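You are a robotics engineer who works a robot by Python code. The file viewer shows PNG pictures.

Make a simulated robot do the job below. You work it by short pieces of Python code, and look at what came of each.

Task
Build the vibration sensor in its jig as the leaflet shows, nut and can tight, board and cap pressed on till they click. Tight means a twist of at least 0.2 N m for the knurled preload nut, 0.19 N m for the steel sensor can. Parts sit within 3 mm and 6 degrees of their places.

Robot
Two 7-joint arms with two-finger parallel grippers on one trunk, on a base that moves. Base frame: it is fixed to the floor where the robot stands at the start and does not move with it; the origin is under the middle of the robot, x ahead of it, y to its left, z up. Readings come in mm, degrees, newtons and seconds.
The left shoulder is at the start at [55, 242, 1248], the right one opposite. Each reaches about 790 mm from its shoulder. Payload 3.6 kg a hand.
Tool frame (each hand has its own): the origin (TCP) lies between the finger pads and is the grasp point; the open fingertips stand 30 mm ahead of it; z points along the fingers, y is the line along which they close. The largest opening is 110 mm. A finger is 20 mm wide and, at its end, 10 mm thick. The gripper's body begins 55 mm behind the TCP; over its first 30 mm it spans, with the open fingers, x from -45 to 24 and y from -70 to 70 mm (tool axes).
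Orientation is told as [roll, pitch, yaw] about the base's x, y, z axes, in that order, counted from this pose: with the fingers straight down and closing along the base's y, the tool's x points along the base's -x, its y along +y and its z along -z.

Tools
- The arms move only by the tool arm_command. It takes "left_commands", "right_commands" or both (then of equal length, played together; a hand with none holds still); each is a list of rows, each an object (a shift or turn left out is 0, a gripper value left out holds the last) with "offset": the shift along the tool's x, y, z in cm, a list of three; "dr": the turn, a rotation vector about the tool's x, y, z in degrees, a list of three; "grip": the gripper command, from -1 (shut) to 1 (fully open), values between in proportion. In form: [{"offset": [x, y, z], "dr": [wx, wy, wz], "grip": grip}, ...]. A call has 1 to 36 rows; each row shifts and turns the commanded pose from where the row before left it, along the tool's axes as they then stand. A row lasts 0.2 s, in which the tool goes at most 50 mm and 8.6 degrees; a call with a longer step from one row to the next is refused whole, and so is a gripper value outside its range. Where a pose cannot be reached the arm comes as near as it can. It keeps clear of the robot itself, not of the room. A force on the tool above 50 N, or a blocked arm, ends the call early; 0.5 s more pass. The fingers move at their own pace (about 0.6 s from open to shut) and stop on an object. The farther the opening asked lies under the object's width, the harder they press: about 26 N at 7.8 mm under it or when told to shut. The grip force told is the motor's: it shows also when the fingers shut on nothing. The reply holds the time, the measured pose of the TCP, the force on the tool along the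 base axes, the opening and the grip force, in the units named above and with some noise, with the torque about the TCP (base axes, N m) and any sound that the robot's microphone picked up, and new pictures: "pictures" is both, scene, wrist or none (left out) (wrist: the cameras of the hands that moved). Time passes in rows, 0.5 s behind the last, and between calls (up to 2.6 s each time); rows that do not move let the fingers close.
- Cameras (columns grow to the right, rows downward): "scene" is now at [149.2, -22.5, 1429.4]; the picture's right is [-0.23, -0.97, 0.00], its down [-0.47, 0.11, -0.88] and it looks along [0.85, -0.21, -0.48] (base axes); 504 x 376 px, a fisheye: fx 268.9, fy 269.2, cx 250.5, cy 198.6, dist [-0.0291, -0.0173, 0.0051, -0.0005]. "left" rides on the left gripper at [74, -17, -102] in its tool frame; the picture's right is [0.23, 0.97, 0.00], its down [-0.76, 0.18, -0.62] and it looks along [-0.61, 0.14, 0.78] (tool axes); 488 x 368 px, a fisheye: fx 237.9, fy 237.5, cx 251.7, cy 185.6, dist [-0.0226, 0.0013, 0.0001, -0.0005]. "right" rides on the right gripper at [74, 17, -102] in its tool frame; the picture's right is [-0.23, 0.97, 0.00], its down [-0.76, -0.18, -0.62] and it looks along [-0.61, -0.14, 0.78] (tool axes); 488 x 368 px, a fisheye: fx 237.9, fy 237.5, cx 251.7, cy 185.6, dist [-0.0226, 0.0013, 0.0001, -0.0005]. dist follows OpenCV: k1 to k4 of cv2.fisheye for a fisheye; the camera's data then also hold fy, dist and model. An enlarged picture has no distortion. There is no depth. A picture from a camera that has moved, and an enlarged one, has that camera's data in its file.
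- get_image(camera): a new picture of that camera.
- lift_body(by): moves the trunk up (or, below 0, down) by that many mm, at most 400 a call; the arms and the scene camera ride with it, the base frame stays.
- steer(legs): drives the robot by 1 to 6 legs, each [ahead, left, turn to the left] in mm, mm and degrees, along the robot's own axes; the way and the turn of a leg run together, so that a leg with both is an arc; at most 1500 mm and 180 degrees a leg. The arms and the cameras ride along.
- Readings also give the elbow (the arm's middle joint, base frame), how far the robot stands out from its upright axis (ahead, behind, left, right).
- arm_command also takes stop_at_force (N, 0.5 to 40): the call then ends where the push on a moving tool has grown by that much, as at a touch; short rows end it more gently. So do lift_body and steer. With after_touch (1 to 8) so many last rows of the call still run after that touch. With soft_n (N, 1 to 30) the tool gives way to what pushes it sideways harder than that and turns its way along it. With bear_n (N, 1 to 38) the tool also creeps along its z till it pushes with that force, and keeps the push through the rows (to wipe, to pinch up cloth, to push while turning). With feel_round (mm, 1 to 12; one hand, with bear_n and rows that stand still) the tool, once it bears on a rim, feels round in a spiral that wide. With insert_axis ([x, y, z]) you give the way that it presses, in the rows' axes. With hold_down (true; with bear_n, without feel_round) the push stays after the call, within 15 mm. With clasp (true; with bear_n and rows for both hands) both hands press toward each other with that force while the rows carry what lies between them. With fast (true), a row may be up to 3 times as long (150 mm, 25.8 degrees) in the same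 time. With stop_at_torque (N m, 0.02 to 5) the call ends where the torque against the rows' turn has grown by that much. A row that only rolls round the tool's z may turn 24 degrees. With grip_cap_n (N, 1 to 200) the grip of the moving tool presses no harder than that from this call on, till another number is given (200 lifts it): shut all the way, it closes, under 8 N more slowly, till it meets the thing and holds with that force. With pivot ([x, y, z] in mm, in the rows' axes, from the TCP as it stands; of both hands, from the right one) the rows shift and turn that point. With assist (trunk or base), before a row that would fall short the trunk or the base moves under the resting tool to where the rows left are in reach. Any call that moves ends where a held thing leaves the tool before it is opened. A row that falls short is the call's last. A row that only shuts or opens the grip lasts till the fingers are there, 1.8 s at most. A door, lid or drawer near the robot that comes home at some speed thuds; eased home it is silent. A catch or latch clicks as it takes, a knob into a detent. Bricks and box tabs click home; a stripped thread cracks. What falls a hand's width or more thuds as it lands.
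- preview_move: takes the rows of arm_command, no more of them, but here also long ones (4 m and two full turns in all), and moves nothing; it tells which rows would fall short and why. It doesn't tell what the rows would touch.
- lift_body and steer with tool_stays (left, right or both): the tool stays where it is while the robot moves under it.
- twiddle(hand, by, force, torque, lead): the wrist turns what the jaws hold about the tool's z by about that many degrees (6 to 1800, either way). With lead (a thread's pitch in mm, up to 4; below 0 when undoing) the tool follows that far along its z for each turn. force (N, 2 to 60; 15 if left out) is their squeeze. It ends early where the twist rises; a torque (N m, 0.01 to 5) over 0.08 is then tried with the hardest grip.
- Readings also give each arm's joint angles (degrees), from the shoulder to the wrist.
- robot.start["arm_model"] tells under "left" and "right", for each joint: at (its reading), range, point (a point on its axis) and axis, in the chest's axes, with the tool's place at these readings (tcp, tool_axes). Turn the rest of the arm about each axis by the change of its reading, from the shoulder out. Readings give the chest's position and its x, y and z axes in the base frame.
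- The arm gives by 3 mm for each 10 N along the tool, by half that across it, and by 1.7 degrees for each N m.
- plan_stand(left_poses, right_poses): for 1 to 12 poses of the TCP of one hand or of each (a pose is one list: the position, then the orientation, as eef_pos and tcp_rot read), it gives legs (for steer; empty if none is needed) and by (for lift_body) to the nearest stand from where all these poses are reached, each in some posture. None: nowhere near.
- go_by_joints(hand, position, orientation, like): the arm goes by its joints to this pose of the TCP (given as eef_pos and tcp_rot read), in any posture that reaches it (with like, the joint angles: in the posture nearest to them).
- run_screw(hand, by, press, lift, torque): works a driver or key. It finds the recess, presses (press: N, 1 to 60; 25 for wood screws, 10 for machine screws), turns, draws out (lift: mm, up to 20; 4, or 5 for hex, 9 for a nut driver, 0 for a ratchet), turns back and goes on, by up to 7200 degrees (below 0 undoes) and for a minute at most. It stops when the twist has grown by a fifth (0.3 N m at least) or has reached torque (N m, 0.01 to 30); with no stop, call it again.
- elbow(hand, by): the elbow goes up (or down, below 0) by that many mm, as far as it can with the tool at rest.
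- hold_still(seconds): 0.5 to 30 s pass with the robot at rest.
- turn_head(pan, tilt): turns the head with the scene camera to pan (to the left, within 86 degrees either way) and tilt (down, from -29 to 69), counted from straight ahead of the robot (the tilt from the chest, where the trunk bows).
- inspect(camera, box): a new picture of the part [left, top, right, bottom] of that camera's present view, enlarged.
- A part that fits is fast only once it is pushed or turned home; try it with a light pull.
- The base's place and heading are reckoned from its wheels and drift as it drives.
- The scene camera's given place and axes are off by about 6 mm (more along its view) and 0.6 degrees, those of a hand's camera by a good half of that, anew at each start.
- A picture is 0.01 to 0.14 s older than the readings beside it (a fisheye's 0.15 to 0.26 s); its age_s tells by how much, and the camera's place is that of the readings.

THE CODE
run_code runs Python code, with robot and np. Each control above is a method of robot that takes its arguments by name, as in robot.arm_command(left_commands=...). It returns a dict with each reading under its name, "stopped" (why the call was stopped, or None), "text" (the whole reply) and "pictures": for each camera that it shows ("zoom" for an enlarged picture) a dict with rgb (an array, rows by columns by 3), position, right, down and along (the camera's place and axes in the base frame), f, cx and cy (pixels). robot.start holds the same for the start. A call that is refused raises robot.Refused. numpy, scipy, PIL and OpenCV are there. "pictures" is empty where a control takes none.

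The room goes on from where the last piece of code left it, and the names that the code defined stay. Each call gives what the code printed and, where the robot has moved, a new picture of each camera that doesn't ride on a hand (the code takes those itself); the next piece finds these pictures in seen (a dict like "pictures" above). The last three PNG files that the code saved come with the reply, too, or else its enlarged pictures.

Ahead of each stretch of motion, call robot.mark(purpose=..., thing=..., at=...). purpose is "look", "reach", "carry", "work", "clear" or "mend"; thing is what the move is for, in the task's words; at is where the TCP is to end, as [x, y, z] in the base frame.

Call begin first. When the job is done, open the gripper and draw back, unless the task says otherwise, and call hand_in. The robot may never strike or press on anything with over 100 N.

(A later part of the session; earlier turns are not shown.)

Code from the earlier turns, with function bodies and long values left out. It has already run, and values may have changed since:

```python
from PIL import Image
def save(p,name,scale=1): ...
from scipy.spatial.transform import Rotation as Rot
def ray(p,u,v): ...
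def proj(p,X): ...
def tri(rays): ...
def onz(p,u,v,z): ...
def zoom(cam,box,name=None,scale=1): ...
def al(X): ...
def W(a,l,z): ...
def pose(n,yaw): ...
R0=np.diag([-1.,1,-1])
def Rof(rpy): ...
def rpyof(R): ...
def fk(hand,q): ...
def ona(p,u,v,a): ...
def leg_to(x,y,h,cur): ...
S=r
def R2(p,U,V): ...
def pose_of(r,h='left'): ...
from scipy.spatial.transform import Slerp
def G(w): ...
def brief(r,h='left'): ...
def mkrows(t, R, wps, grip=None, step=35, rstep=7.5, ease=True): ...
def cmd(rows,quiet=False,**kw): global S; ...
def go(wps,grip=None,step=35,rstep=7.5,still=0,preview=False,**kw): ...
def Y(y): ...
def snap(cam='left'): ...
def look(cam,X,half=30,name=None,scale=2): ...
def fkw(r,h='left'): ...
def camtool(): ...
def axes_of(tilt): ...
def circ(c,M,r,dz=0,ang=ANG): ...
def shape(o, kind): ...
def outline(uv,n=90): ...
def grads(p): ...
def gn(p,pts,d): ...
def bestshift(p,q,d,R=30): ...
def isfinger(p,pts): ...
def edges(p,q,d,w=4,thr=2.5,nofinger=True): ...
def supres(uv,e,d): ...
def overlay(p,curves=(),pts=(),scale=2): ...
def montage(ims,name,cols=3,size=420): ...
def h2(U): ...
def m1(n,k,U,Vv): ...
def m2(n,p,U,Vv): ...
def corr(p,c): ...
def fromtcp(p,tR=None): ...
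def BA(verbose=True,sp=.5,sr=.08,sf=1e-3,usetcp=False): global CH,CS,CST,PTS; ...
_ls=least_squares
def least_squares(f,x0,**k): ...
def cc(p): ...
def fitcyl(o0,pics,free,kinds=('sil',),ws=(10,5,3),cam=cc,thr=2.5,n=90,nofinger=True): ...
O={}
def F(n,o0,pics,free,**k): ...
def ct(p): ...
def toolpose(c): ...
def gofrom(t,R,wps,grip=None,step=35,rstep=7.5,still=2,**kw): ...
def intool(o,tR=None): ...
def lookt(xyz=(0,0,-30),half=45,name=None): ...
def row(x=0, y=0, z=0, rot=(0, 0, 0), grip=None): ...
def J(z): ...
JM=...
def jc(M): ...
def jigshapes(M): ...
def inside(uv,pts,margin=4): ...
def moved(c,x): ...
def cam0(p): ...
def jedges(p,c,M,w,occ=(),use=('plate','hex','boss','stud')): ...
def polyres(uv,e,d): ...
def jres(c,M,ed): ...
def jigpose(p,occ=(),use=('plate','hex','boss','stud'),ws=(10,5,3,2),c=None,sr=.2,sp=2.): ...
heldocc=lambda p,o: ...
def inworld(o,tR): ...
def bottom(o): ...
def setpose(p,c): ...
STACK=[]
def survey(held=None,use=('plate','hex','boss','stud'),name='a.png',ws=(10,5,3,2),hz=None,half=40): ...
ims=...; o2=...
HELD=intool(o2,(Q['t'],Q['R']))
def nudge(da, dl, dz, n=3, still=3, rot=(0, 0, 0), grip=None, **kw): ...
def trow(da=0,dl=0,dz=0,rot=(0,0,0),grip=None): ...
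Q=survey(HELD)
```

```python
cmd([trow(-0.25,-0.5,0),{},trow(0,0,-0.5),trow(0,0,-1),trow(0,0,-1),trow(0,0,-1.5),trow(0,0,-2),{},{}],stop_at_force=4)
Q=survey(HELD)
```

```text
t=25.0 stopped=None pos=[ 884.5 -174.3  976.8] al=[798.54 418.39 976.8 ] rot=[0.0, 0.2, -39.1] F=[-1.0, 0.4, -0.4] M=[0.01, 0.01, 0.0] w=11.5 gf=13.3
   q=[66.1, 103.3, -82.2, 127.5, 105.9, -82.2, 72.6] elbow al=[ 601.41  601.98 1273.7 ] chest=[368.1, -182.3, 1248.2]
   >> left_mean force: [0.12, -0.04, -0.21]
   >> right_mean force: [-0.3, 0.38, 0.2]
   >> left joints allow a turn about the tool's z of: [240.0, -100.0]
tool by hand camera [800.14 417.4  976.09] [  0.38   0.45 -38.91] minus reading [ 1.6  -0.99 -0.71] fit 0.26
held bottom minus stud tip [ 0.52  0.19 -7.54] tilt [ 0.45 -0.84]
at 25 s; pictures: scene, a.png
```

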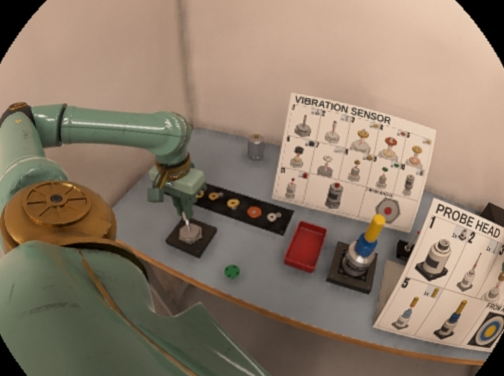

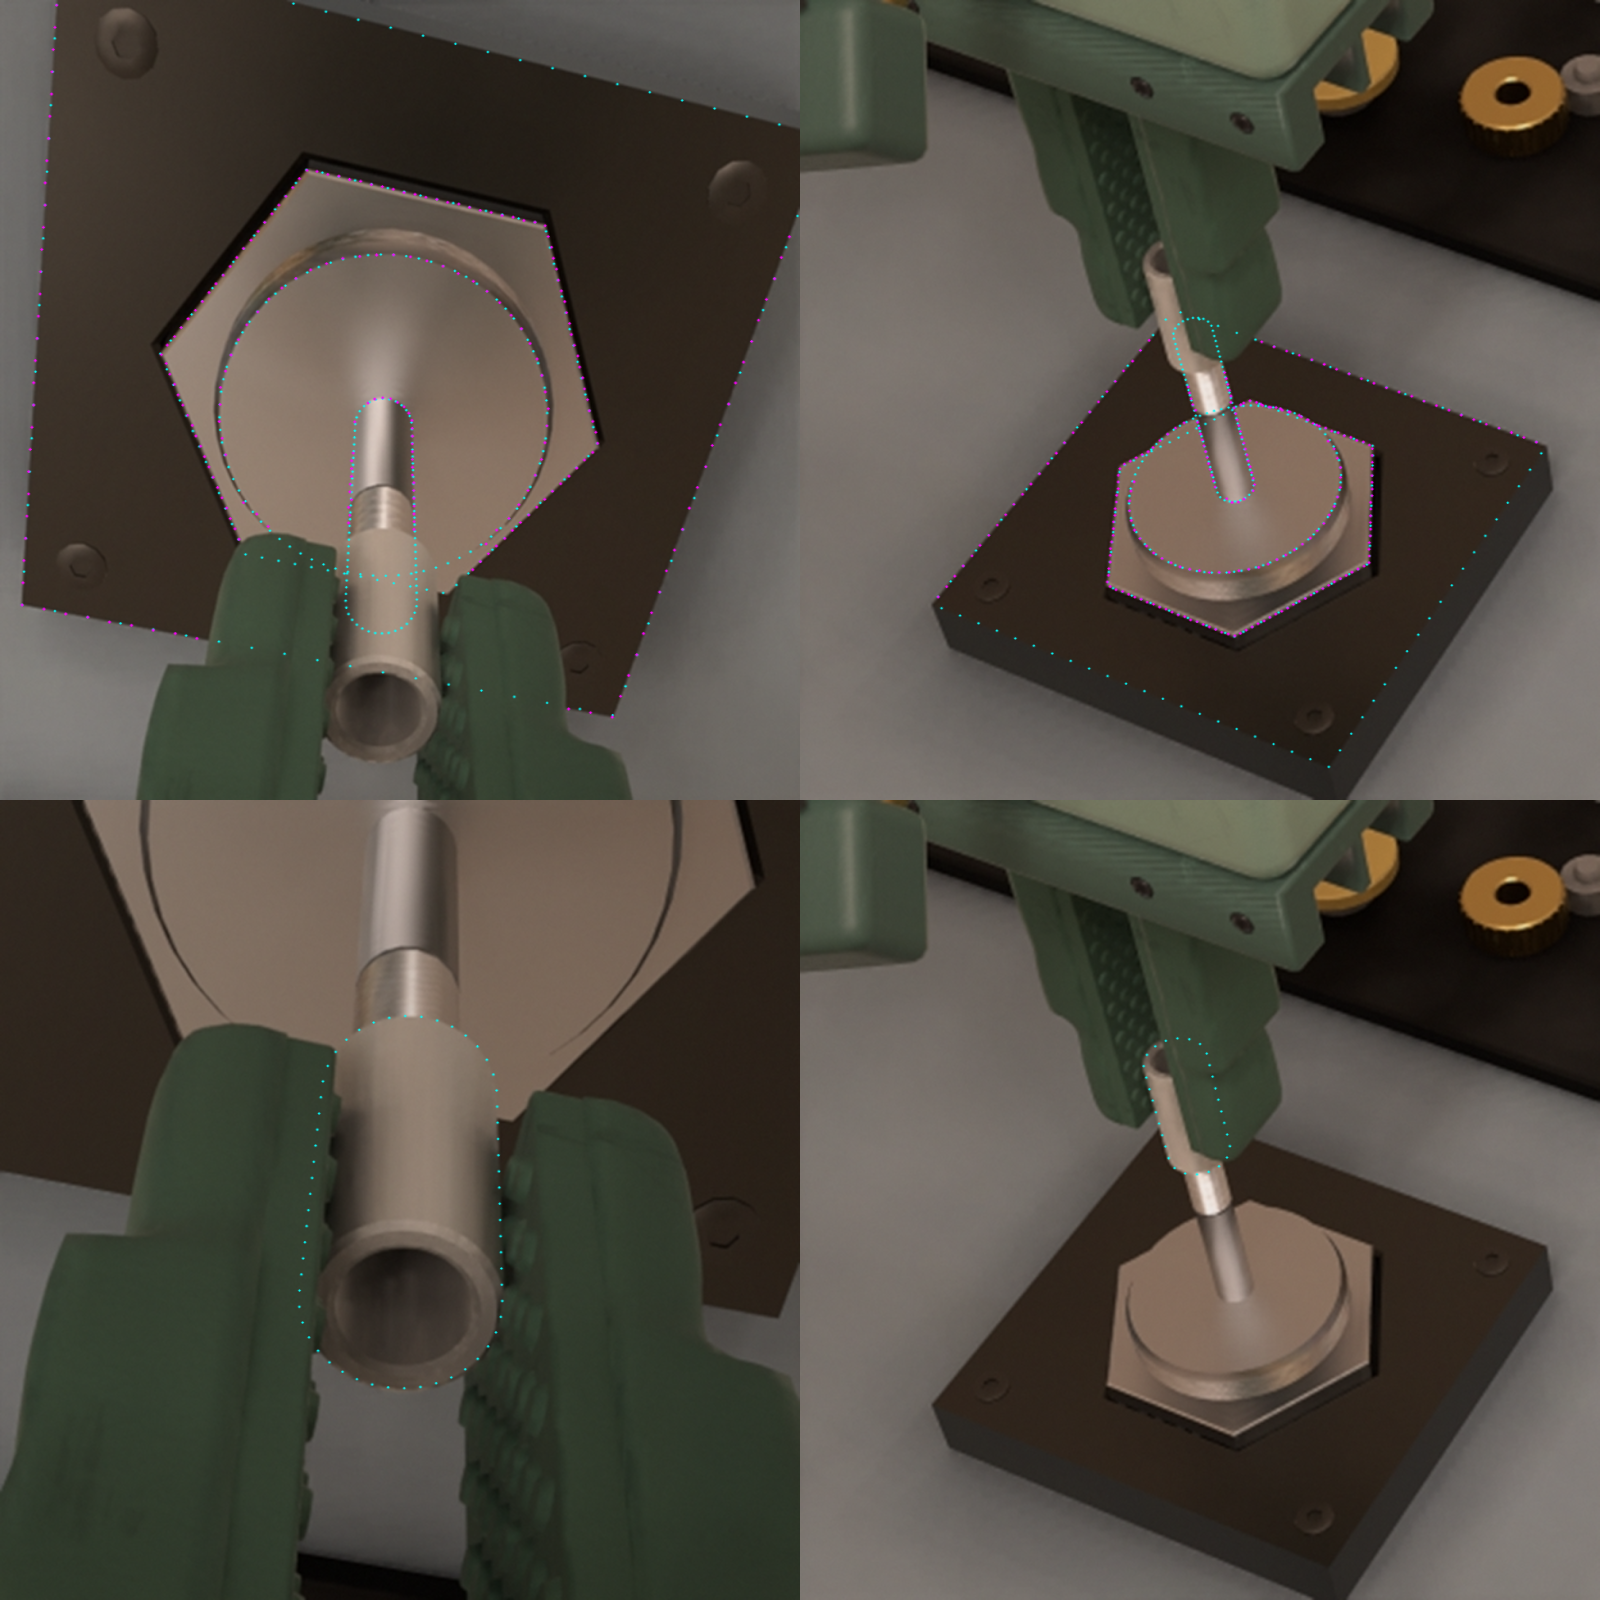

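```python
cmd([trow(-0.15,0,-3)]+[trow(-0.03,0,-4.5)]*8+[trow(0,0,-2.5),trow(0,0,-1.5)]+[trow(0,0,-1)]*5+[{},{}],stop_at_force=4)
Q=survey(HELD,use=('plate','hex','boss'))
```

```text
t=28.8 stopped=stopped in row 16 (left hand): the force on the tool changed by as much as was asked; the commanded pose now lies on the row's line, as far along as the tool got pos=[ 883.4 -173.5  930.2] al=[797.18 418.33 930.2 ] rot=[0.0, 0.2, -39.1] F=[-0.1, 0.5, 0.9] M=[0.0, 0.02, 0.0] w=11.5 gf=12.6
   q=[62.3, 99.4, -87.1, 124.5, 97.1, -73.7, 71.9] elbow al=[ 619.91  598.76 1260.3 ] chest=[368.0, -182.2, 1248.2]
   >> left joints allow a turn about the tool's z of: [240.0, -100.0]
   >> stopped in row 16 (left hand): the force on the tool changed by as much as was asked; the commanded pose now lies on the row's line, as far along as the tool got
tool by hand camera [799.96 416.77 931.02] [  0.56   0.63 -38.89] minus reading [ 2.77 -1.56  0.82] fit 0.27
held bottom minus stud tip [  0.21  -0.31 -52.6 ] tilt [ 0.69 -0.81]
at 29 s; pictures: scene, a.png
```

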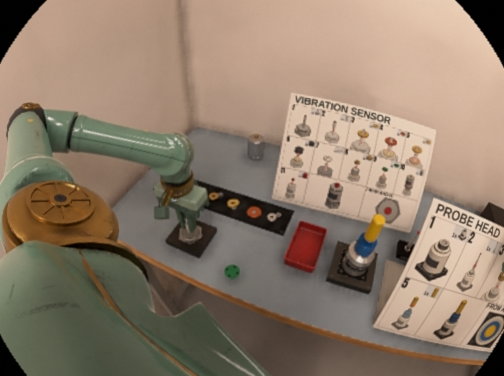

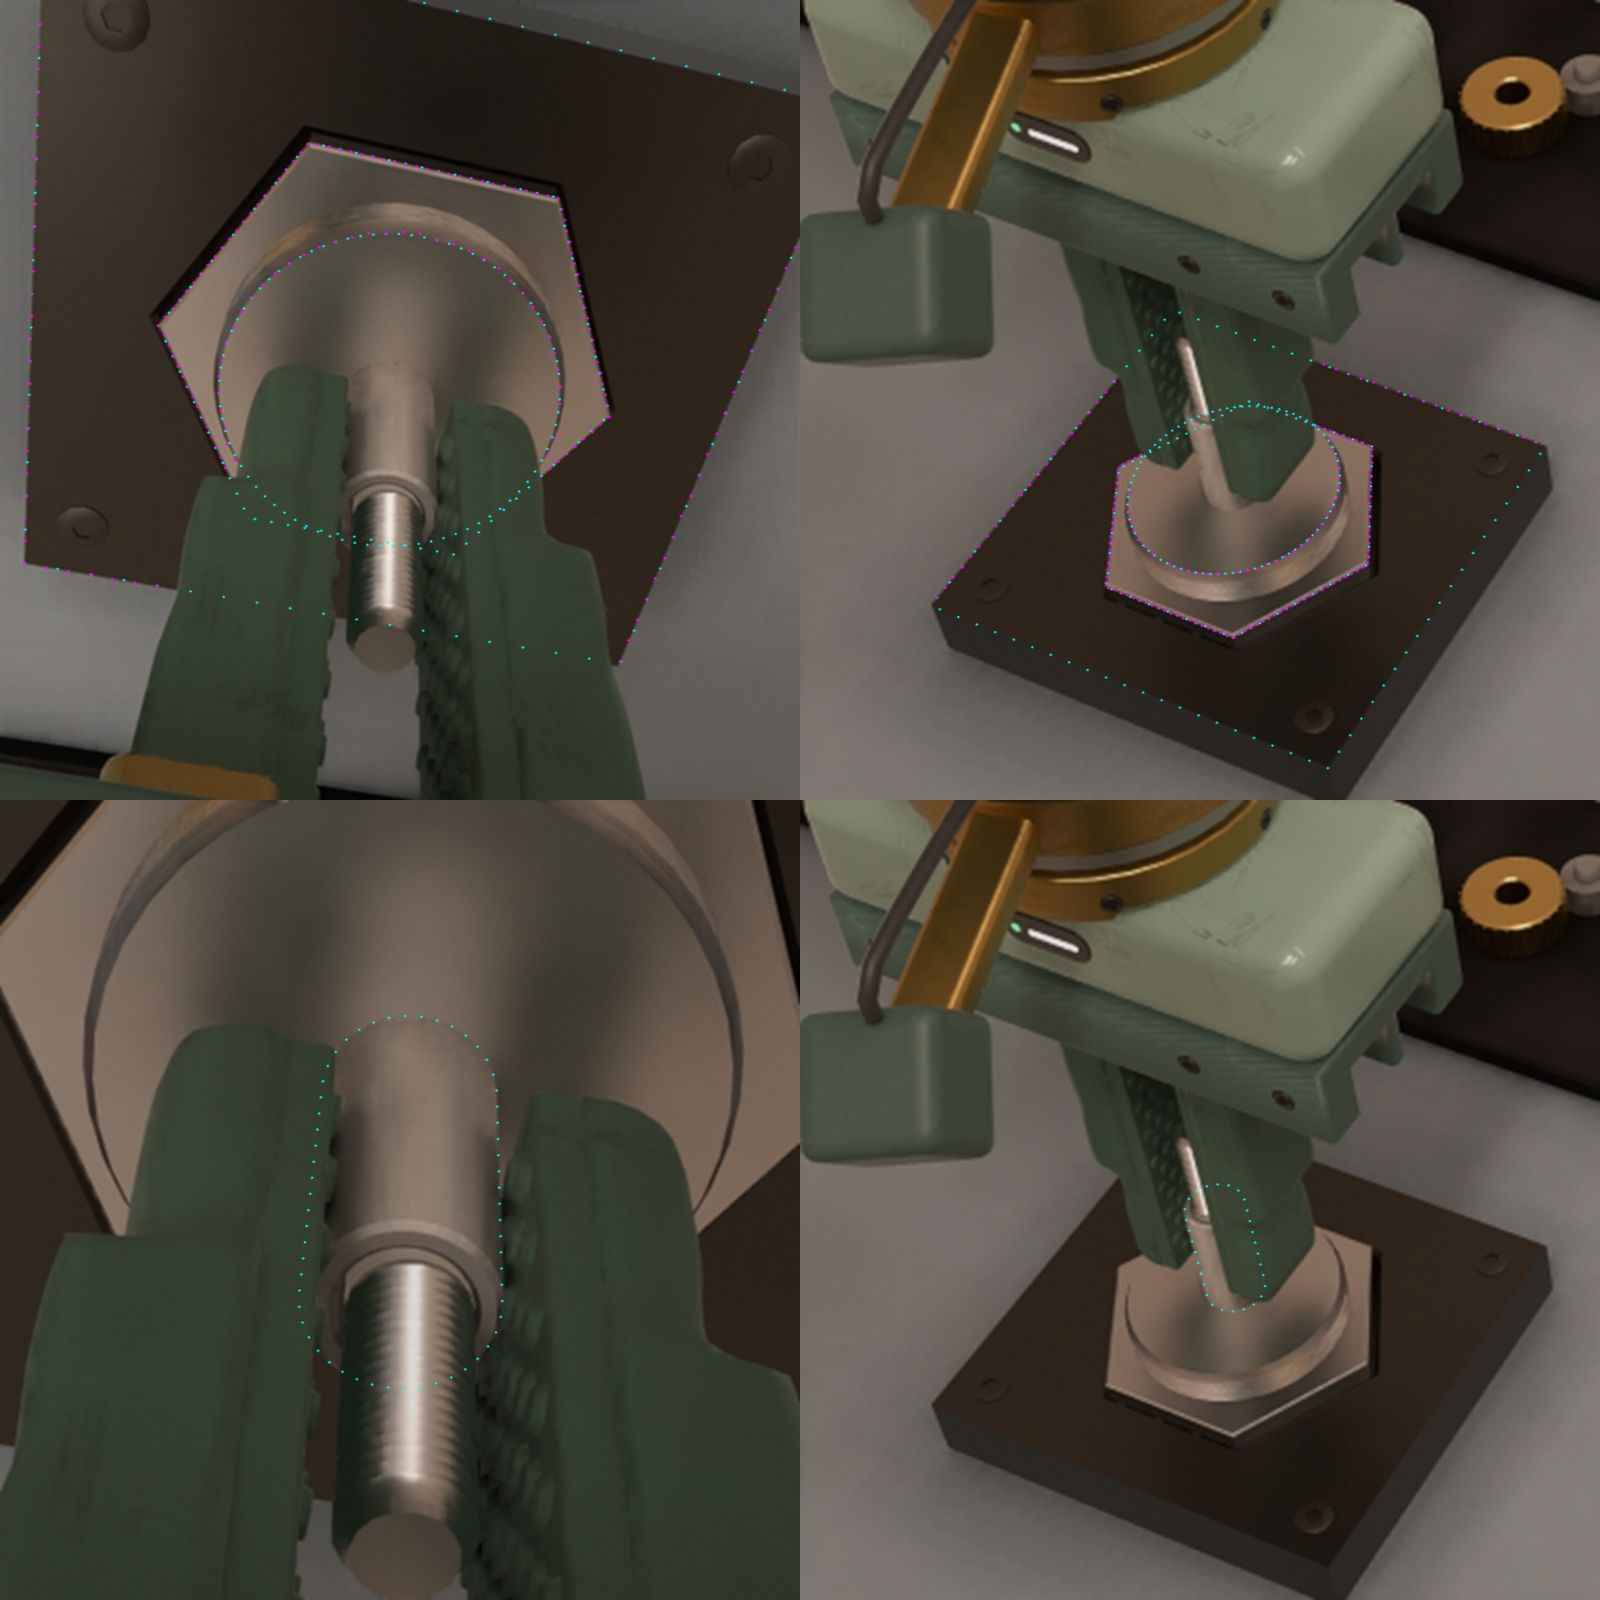

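```python
def jigpose(p,occ=(),use=('plate','hex','boss','stud'),ws=(10,5,3,2),c=None,sr=.2,sp=2.,upd=False):
    c=cam0(p) if c is None else c; x=np.zeros(9)
    def MM(x):
        M=dict(JM)
        for i,k in enumerate(('hx','hy','hyaw')): M[k]=JM[k]+x[6+i]
        return M
    for w in ws:
        ed=jedges(p,moved(c,x),MM(x),w,occ,use)
        sol=_ls(lambda x: np.r_[jres(moved(c,x),MM(x),ed),x/[sp,sp,sp,sr,sr,sr,1,1,2]*.5,np.tile(x[3:6]/sr*.5,4)],x,loss='cauchy',f_scale=max(w/5,.5)); x=sol.x
    c=moved(c,x); im=overlay(p,[outline(proj(c,s_),80)[0] for k,s_ in jigshapes(MM(x)).items() if k in use],[e for k,e,d in ed])
    M=MM(x); print('  ',p['cam'],'base in pocket',al([M['hx'],M['hy'],0])[:2],round(M['hyaw'],2),'cam corr',al(x[:3]),x[3:6])
    if p['cam']=='left': JM.update(M)
    else: c['position']=c['position']-np.r_[x[6:8],0]
    return c,x,float(np.median(np.abs(sol.fun))),im
Q=survey(HELD,use=('plate','hex','boss'))
def mkrows(t,R,wps,grip=None,step=35,rstep=7.5,ease=True):
    ps=[t]+[np.array(w[0],float) for w in wps]; Rs=[R]+[w[1] for w in wps]; c=[0]
    for i in range(len(wps)):
        c.append(c[-1]+max(np.linalg.norm(ps[i+1]-ps[i])/step,np.degrees(Rot.from_matrix(Rs[i].T@Rs[i+1]).magnitude())/rstep,1e-6))
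    n=1
    while True:
        k=np.arange(n); w=np.minimum(np.minimum((k+.8)/2.5,(n-k-.55)/4.0),1)
        if w.sum()>=c[-1]: break
        n+=1
    u=np.minimum(np.cumsum(w)/w.sum()*c[-1],c[-1])
    sl=Slerp(c,Rot.from_matrix(np.array(Rs))); rows=[]; pp,Rp=t,R
    for k in u:
        p=np.array([np.interp(k,c,[q[j] for q in ps]) for j in range(3)]); Rk=sl([k]).as_matrix()[0]
        r_={'offset':(Rp.T@(p-pp)/10).tolist(),'dr':Rot.from_matrix(Rp.T@Rk).as_rotvec(degrees=True).tolist()}
        if grip is not None: r_['grip']=grip
        rows.append(r_); pp,Rp=p,Rk
    return rows
def over(n,z): return np.r_[O[n][:2],z]
robot.mark(purpose='clear',thing='sleeve',at=Q['t'].tolist())
cmd([{'grip':G(46)}],quiet=True)
robot.mark(purpose='reach',thing='first yellow ring',at=over('y1',902).tolist())
gofrom(Q['t'],pose_of(S)[1],[(W(825,422,935),Y(-39)),(W(900,464,932),Y(-39)),(over('y1',916),Y(-39))],step=30)
def seet(n,free=(0,1,2),kinds=('sil',),half=48,name='a.png',o0=None,ws=(20,10,5,3),**k):
    o0=intool(O[n]) if o0 is None else o0; z=lookt(o0[:3],half)
    o,e,ims=fitcyl(o0,[z],free,kinds,cam=ct,ws=ws,**k); print(n,'in tool',o,'expected',o0[:3],'fit',round(e,2))
    Image.fromarray(overlay(z,[outline(proj(ct(z),shape(o,k_)))[0] for k_ in kinds])).save(name); return o
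o=seet('y1'); zs=look('scene',J(905),30,'b.png')
```

```text
left base in pocket [-0.94  0.26] 0.03 cam corr [ 1.69 -0.85  0.99] [0.08 0.04 0.19]
tool by hand camera [798.91 417.45 931.19] [  0.04   0.28 -38.91] minus reading [ 1.73 -0.87  0.99] fit 0.23
   scene base in pocket [-0.65  0.27] -0.13 cam corr [-0.95 -0.16  0.56] [ 0.06  0.11 -0.01]
held bottom minus stud tip [  0.14  -0.27 -52.44] tilt [ 0.07 -0.76]
t=31.9 stopped=None pos=[1024.8 -212.3  917.9] al=[931.69 476.69 917.9 ] rot=[0.2, -0.1, -38.9] F=[0.8, 0.3, 1.4] M=[0.02, 0.01, -0.03] w=45.7 gf=0.1
   q=[63.6, 85.1, -81.1, 88.1, 110.3, -79.1, 48.5] elbow al=[ 679.03  569.43 1222.2 ] chest=[368.2, -182.3, 1248.2]
   >> left_mean force: [-0.2, -0.24, -0.29]
   >> right_mean force: [-0.35, 0.62, -0.2]
   >> left joints allow a turn about the tool's z of: [220.0, -120.0]
y1 in tool [ -0.27   1.67 -41.25  -0.2    0.1   15.98   3.99   6.4 ] expected [ -0.44   1.66 -41.57] fit 0.21
at 32 s; pictures: scene, a.png, b.png
```

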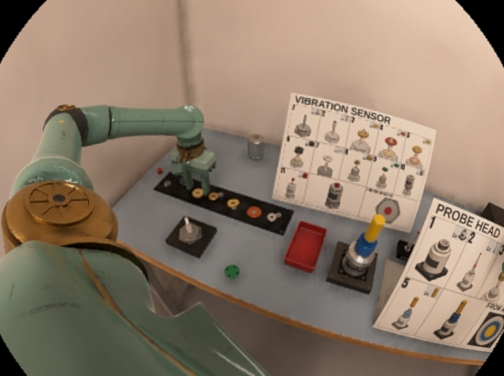

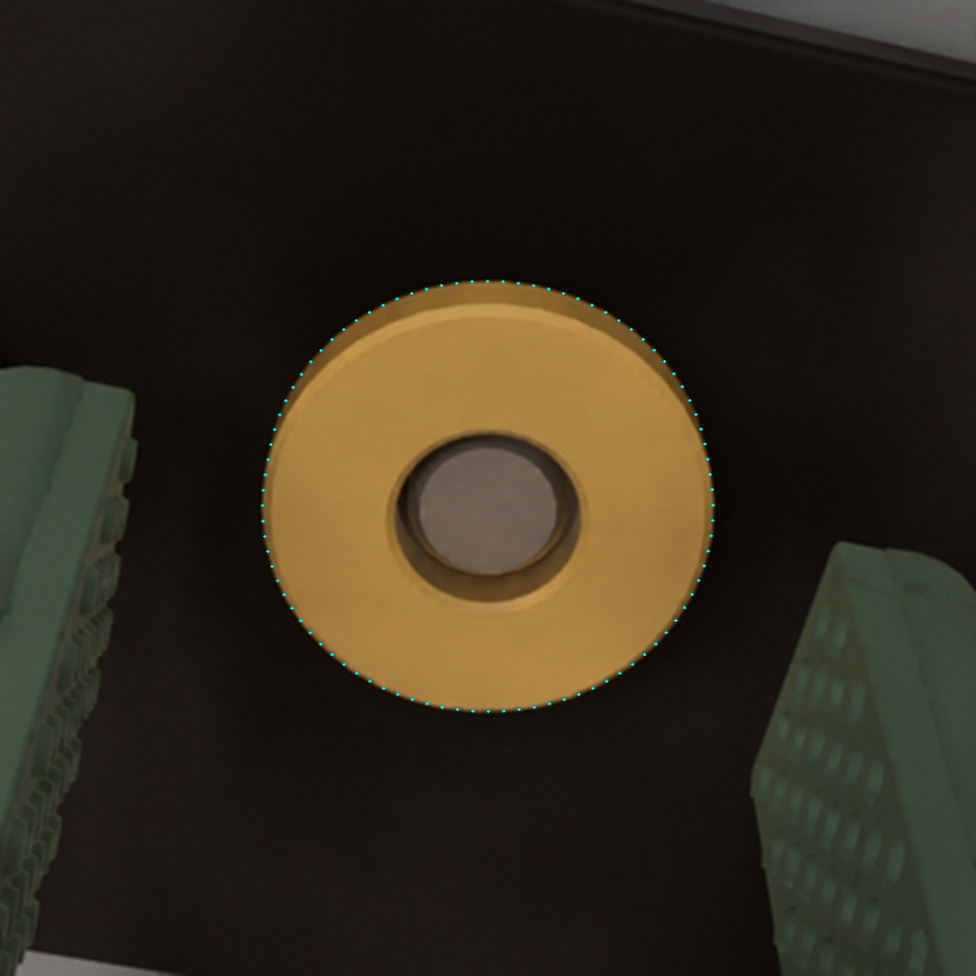

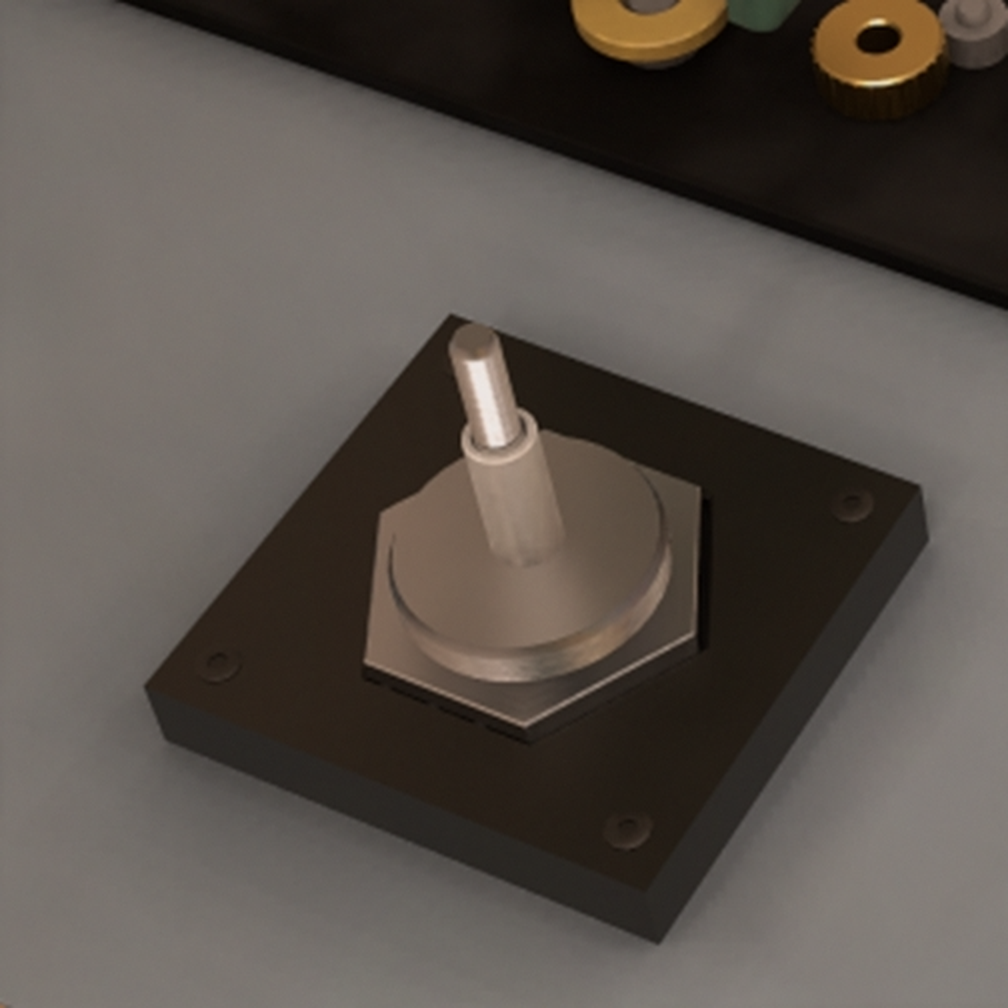

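```python
def tmove(x,y,z,fr=(.2,.35,.28,.13,.04),rot=(0,0,0)): return [row(x*f,y*f,z*f,np.array(rot)*f) for f in fr]
cmd(tmove(-0.3,1.6,-16.0)+[{}])
o=seet('y1',o0=[0,0,-25.3,0,0,*O['y1'][5:]])
if abs(o[1])<1.3 and abs(o[0])<2 and abs(o[2]+25.3)<1.5:
    cmd([{'grip':-1},{},{}],grip_cap_n=12)
    o=seet('y1',o0=[o[0],0,*o[2:]],ws=(12,6,3,2),name='b.png'); seet('y1',free=(0,1,2,3,4),o0=o,ws=(4,3,2),name='b.png')
```

```text
t=33.4 stopped=None pos=[1026.8 -208.4  900.7] al=[930.81 480.98 900.7 ] rot=[0.2, -0.1, -38.9] F=[-0.2, -0.2, 0.2] M=[0.05, 0.02, 0.0] w=45.7 gf=0.0
   q=[61.9, 83.9, -81.9, 86.2, 109.2, -75.9, 46.7] elbow al=[ 684.51  569.48 1212.6 ] chest=[368.2, -182.3, 1248.2]
   >> left joints allow a turn about the tool's z of: [210.0, -120.0]
y1 in tool [  0.01  -0.74 -24.66   0.     0.    15.98   3.99   6.4 ] expected [0, 0, -25.3] fit 0.27
t=34.9 stopped=None pos=[1027.3 -208.5  900.5] al=[931.26 481.22 900.5 ] rot=[0.0, 0.1, -39.1] F=[-0.3, -1.6, 1.5] M=[-0.03, 0.06, -0.05] w=31.4 gf=10.1
   q=[61.8, 83.9, -81.8, 85.9, 109.6, -75.9, 46.2] elbow al=[ 684.51  569.48 1212.6 ] chest=[368.0, -182.6, 1248.2]
   >> left_mean force: [-0.51, -0.64, 0.39]
   >> right_mean force: [0.08, -0.07, 0.01]
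   >> left joints allow a turn about the tool's z of: [210.0, -120.0]
y1 in tool [ -0.64   0.07 -24.38   0.     0.    15.98   3.99   6.4 ] expected [np.float64(0.012689111724023566), 0, np.float64(-24.663558657523826)] fit 0.23
y1 in tool [ -0.63   0.16 -24.39  -0.5   -0.34  15.98   3.99   6.4 ] expected [ -0.64   0.07 -24.38] fit 0.22
at 35 s; pictures: scene, a.png, b.png
```

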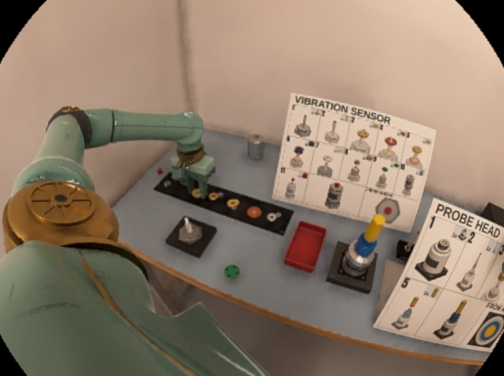

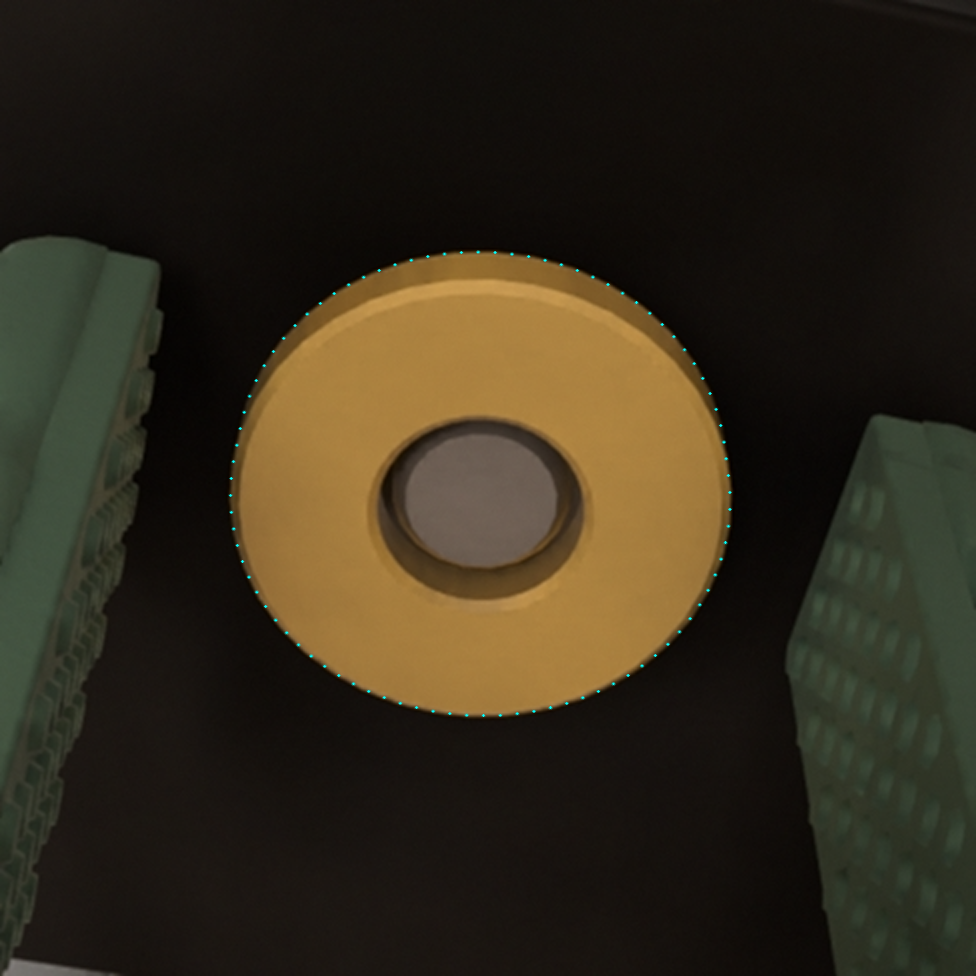

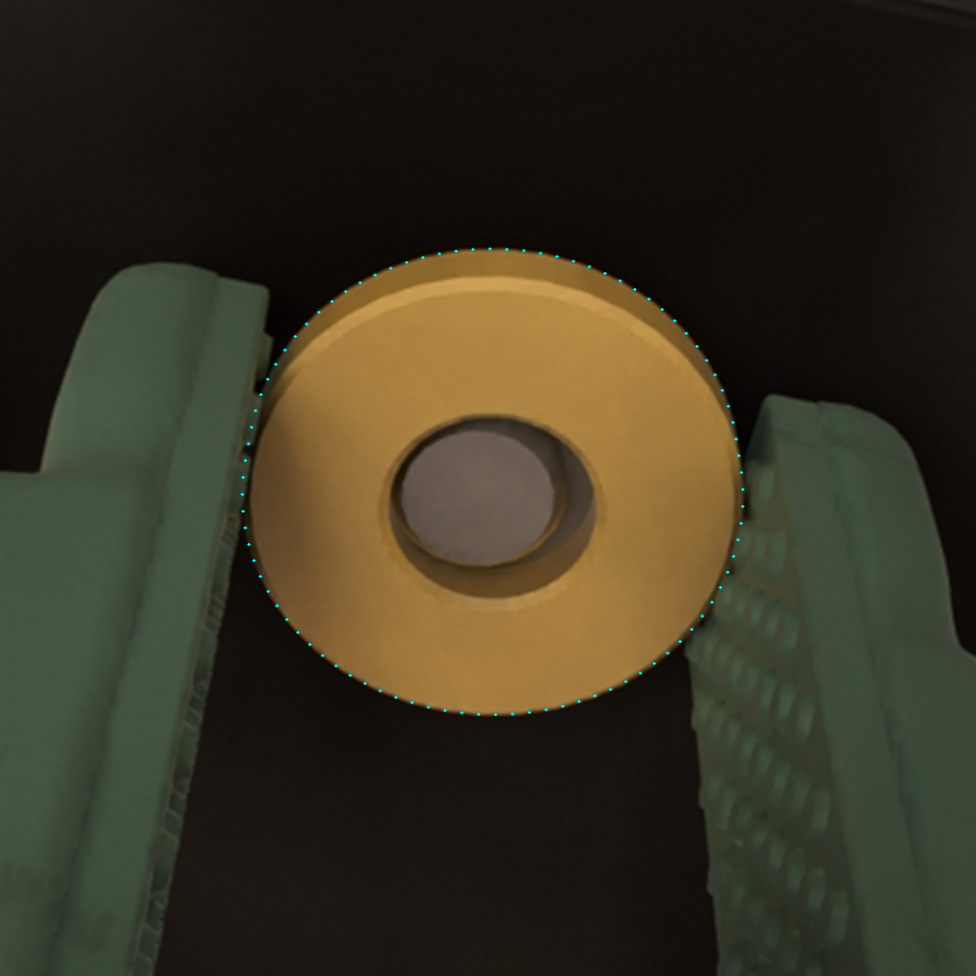

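```python
HELD=o.copy(); STACK=[np.array([*jc(JM),915.3,0,0,6.24,28,4.3])]
tv=O['y1'][:3]-W(0,-0.9,-24.5)
robot.mark(purpose='carry',thing='first yellow ring',at=J(917).tolist())
def JS(z): return np.r_[jc(JM),z]
gofrom(tv,pose_of(S)[1],[(tv+[0,0,22],Y(-39)),(W(905,466,958),Y(-39)),(W(850,441,980),Y(-39)),(JS(977),Y(-39))],step=28,still=2)
Q=survey(HELD,use=('plate','hex','boss'),half=48)
```

```text
t=37.5 stopped=None pos=[ 881.9 -173.7  975.5] al=[796.14 417.23 975.5 ] rot=[0.0, 0.0, -39.1] F=[0.7, -0.8, 0.1] M=[0.03, 0.01, -0.01] w=31.4 gf=10.3
   q=[65.8, 103.4, -82.6, 128.1, 104.9, -81.6, 72.8] elbow al=[ 599.   602.1 1271.7] chest=[368.6, -181.8, 1250.0]
   >> left_mean force: [-0.2, 0.05, -0.44]
   >> right_mean force: [0.12, 0.12, -0.35]
   >> left joints allow a turn about the tool's z of: [240.0, -100.0]
   left base in pocket [-1.    0.26] -0.03 cam corr [ 0.27  0.7  -0.98] [ 0.02 -0.01  0.11]
tool by hand camera [796.42 417.9  974.52] [  0.02   0.   -38.99] minus reading [ 0.28  0.67 -0.98] fit 0.24
   scene base in pocket [-0.66  0.28] -0.15 cam corr [-0.99 -0.11  0.46] [0.06 0.1  0.02]
held bottom minus stud tip [-2.32  0.12  6.47] tilt [ 0.02 -0.01]
at 38 s; pictures: scene, a.png
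```

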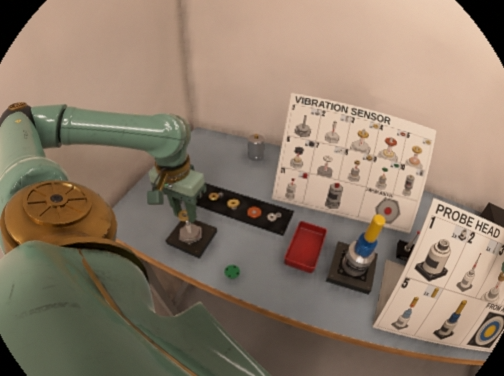

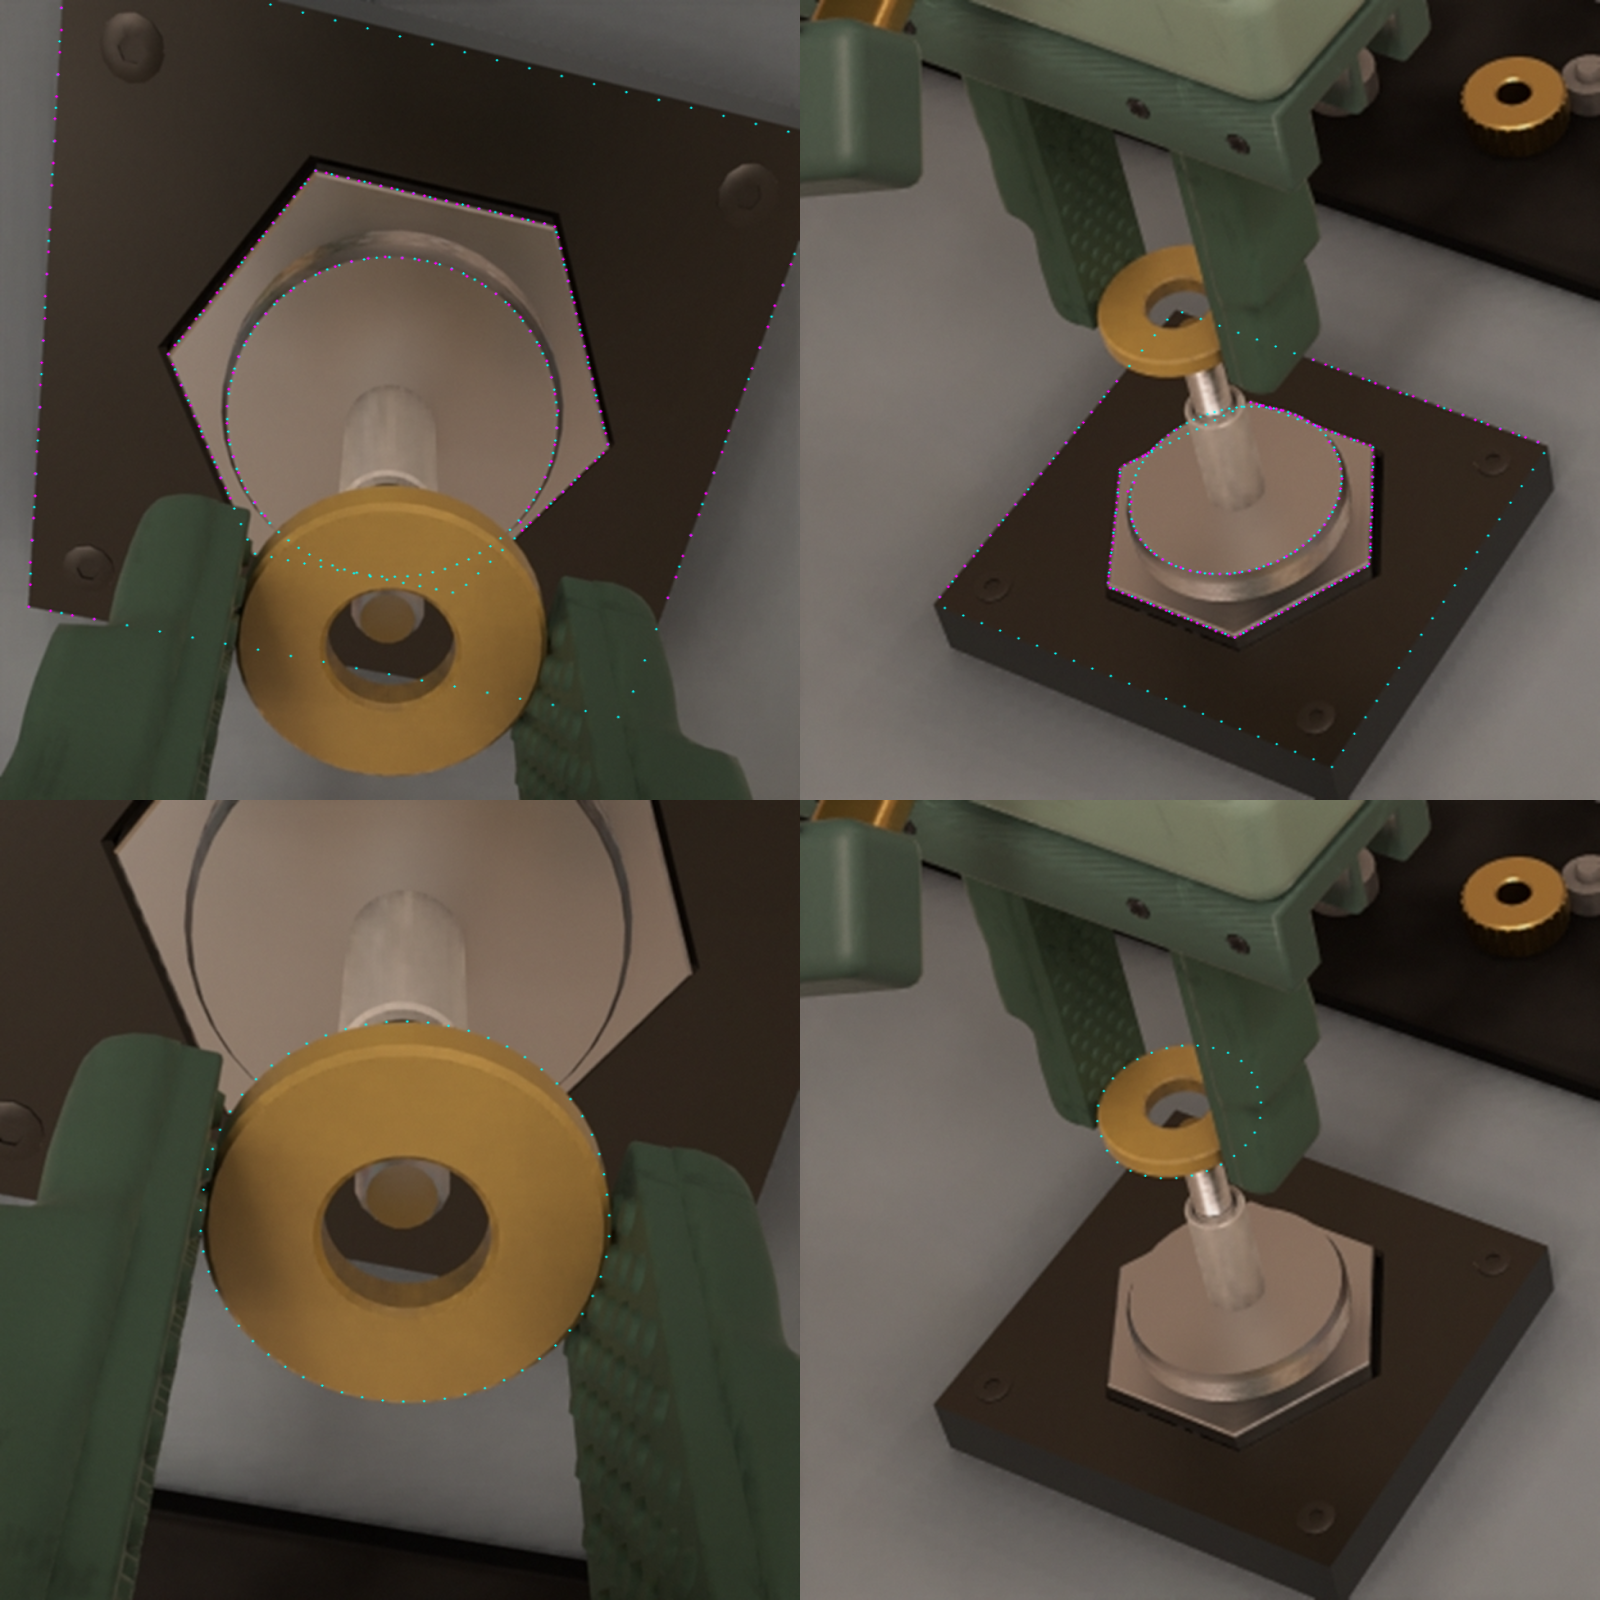

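```python
def joint(Q,free=(0,1,2),kinds=('sil',),**k):
    o2,e,ims=fitcyl(Q['ow'],[Q['zh'],Q['zs']],free,kinds,ws=(5,3,2),**k); print('two cameras: bottom minus stud tip',al(bottom(o2)-JS(JM['sz'])),'tilt',o2[3:5],round(e,2),'in tool',intool(o2,(Q['t'],Q['R']))[:5]); return o2
joint(Q); joint(Q,(0,1,2,3,4))
o2,e,ims=fitcyl(STACK[0],[Q['zh'],Q['zs']],[0,1],ws=(3,2),thr=1.0); print('sleeve off stud',al(o2[:3]-JS(0)),e)
cmd([trow(1.3,-0.1,-1.5),trow(0.7,0,-2.5)]+[trow(0,0,-4.5)]*4+[trow(0,0,-3.2),trow(0,0,-1.8),trow(0,0,-0.7),{},{}],stop_at_force=3)
Q=survey(HELD,use=('plate','hex','boss'),half=48); joint(Q)
```

```text
two cameras: bottom minus stud tip [-2.19  0.24  6.38] tilt [ 0.02 -0.01] 0.26 in tool [ -0.51   0.19 -24.46  -0.    -0.  ]
two cameras: bottom minus stud tip [-2.17  0.24  6.34] tilt [-0.22  0.1 ] 0.28 in tool [ -0.49   0.2  -24.51  -0.26  -0.07]
sleeve off stud [  0.05  -0.21 915.3 ] 0.27713972980983215
t=39.9 stopped=None pos=[ 886.  -173.6  947.4] al=[799.27 419.88 947.4 ] rot=[0.0, -0.1, -39.1] F=[-0.2, -0.3, 0.1] M=[-0.03, -0.01, 0.05] w=31.4 gf=10.0
   q=[63.6, 101.0, -85.7, 125.6, 99.8, -76.3, 71.7] elbow al=[ 613.14  600.63 1266.8 ] chest=[368.6, -181.9, 1250.0]
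   >> left_mean force: [-0.33, 0.33, -0.29]
   >> right_mean force: [-0.43, 0.17, 0.22]
   >> left joints allow a turn about the tool's z of: [240.0, -100.0]
   left base in pocket [-0.99  0.28] -0.0 cam corr [-0.05 -0.59 -0.04] [0.04 0.04 0.08]
tool by hand camera [799.26 419.28 947.36] [  0.01  -0.05 -39.02] minus reading [-0.01 -0.6  -0.04] fit 0.24
   scene base in pocket [-0.62  0.28] -0.11 cam corr [-0.79  0.03  0.24] [ 0.09  0.05 -0.01]
held bottom minus stud tip [  0.54   1.48 -20.7 ] tilt [-0.02 -0.04]
two cameras: bottom minus stud tip [  0.72   1.59 -20.87] tilt [-0.02 -0.04] 0.26 in tool [ -0.45   0.18 -24.56  -0.     0.  ]
at 40 s; pictures: scene, a.png
```

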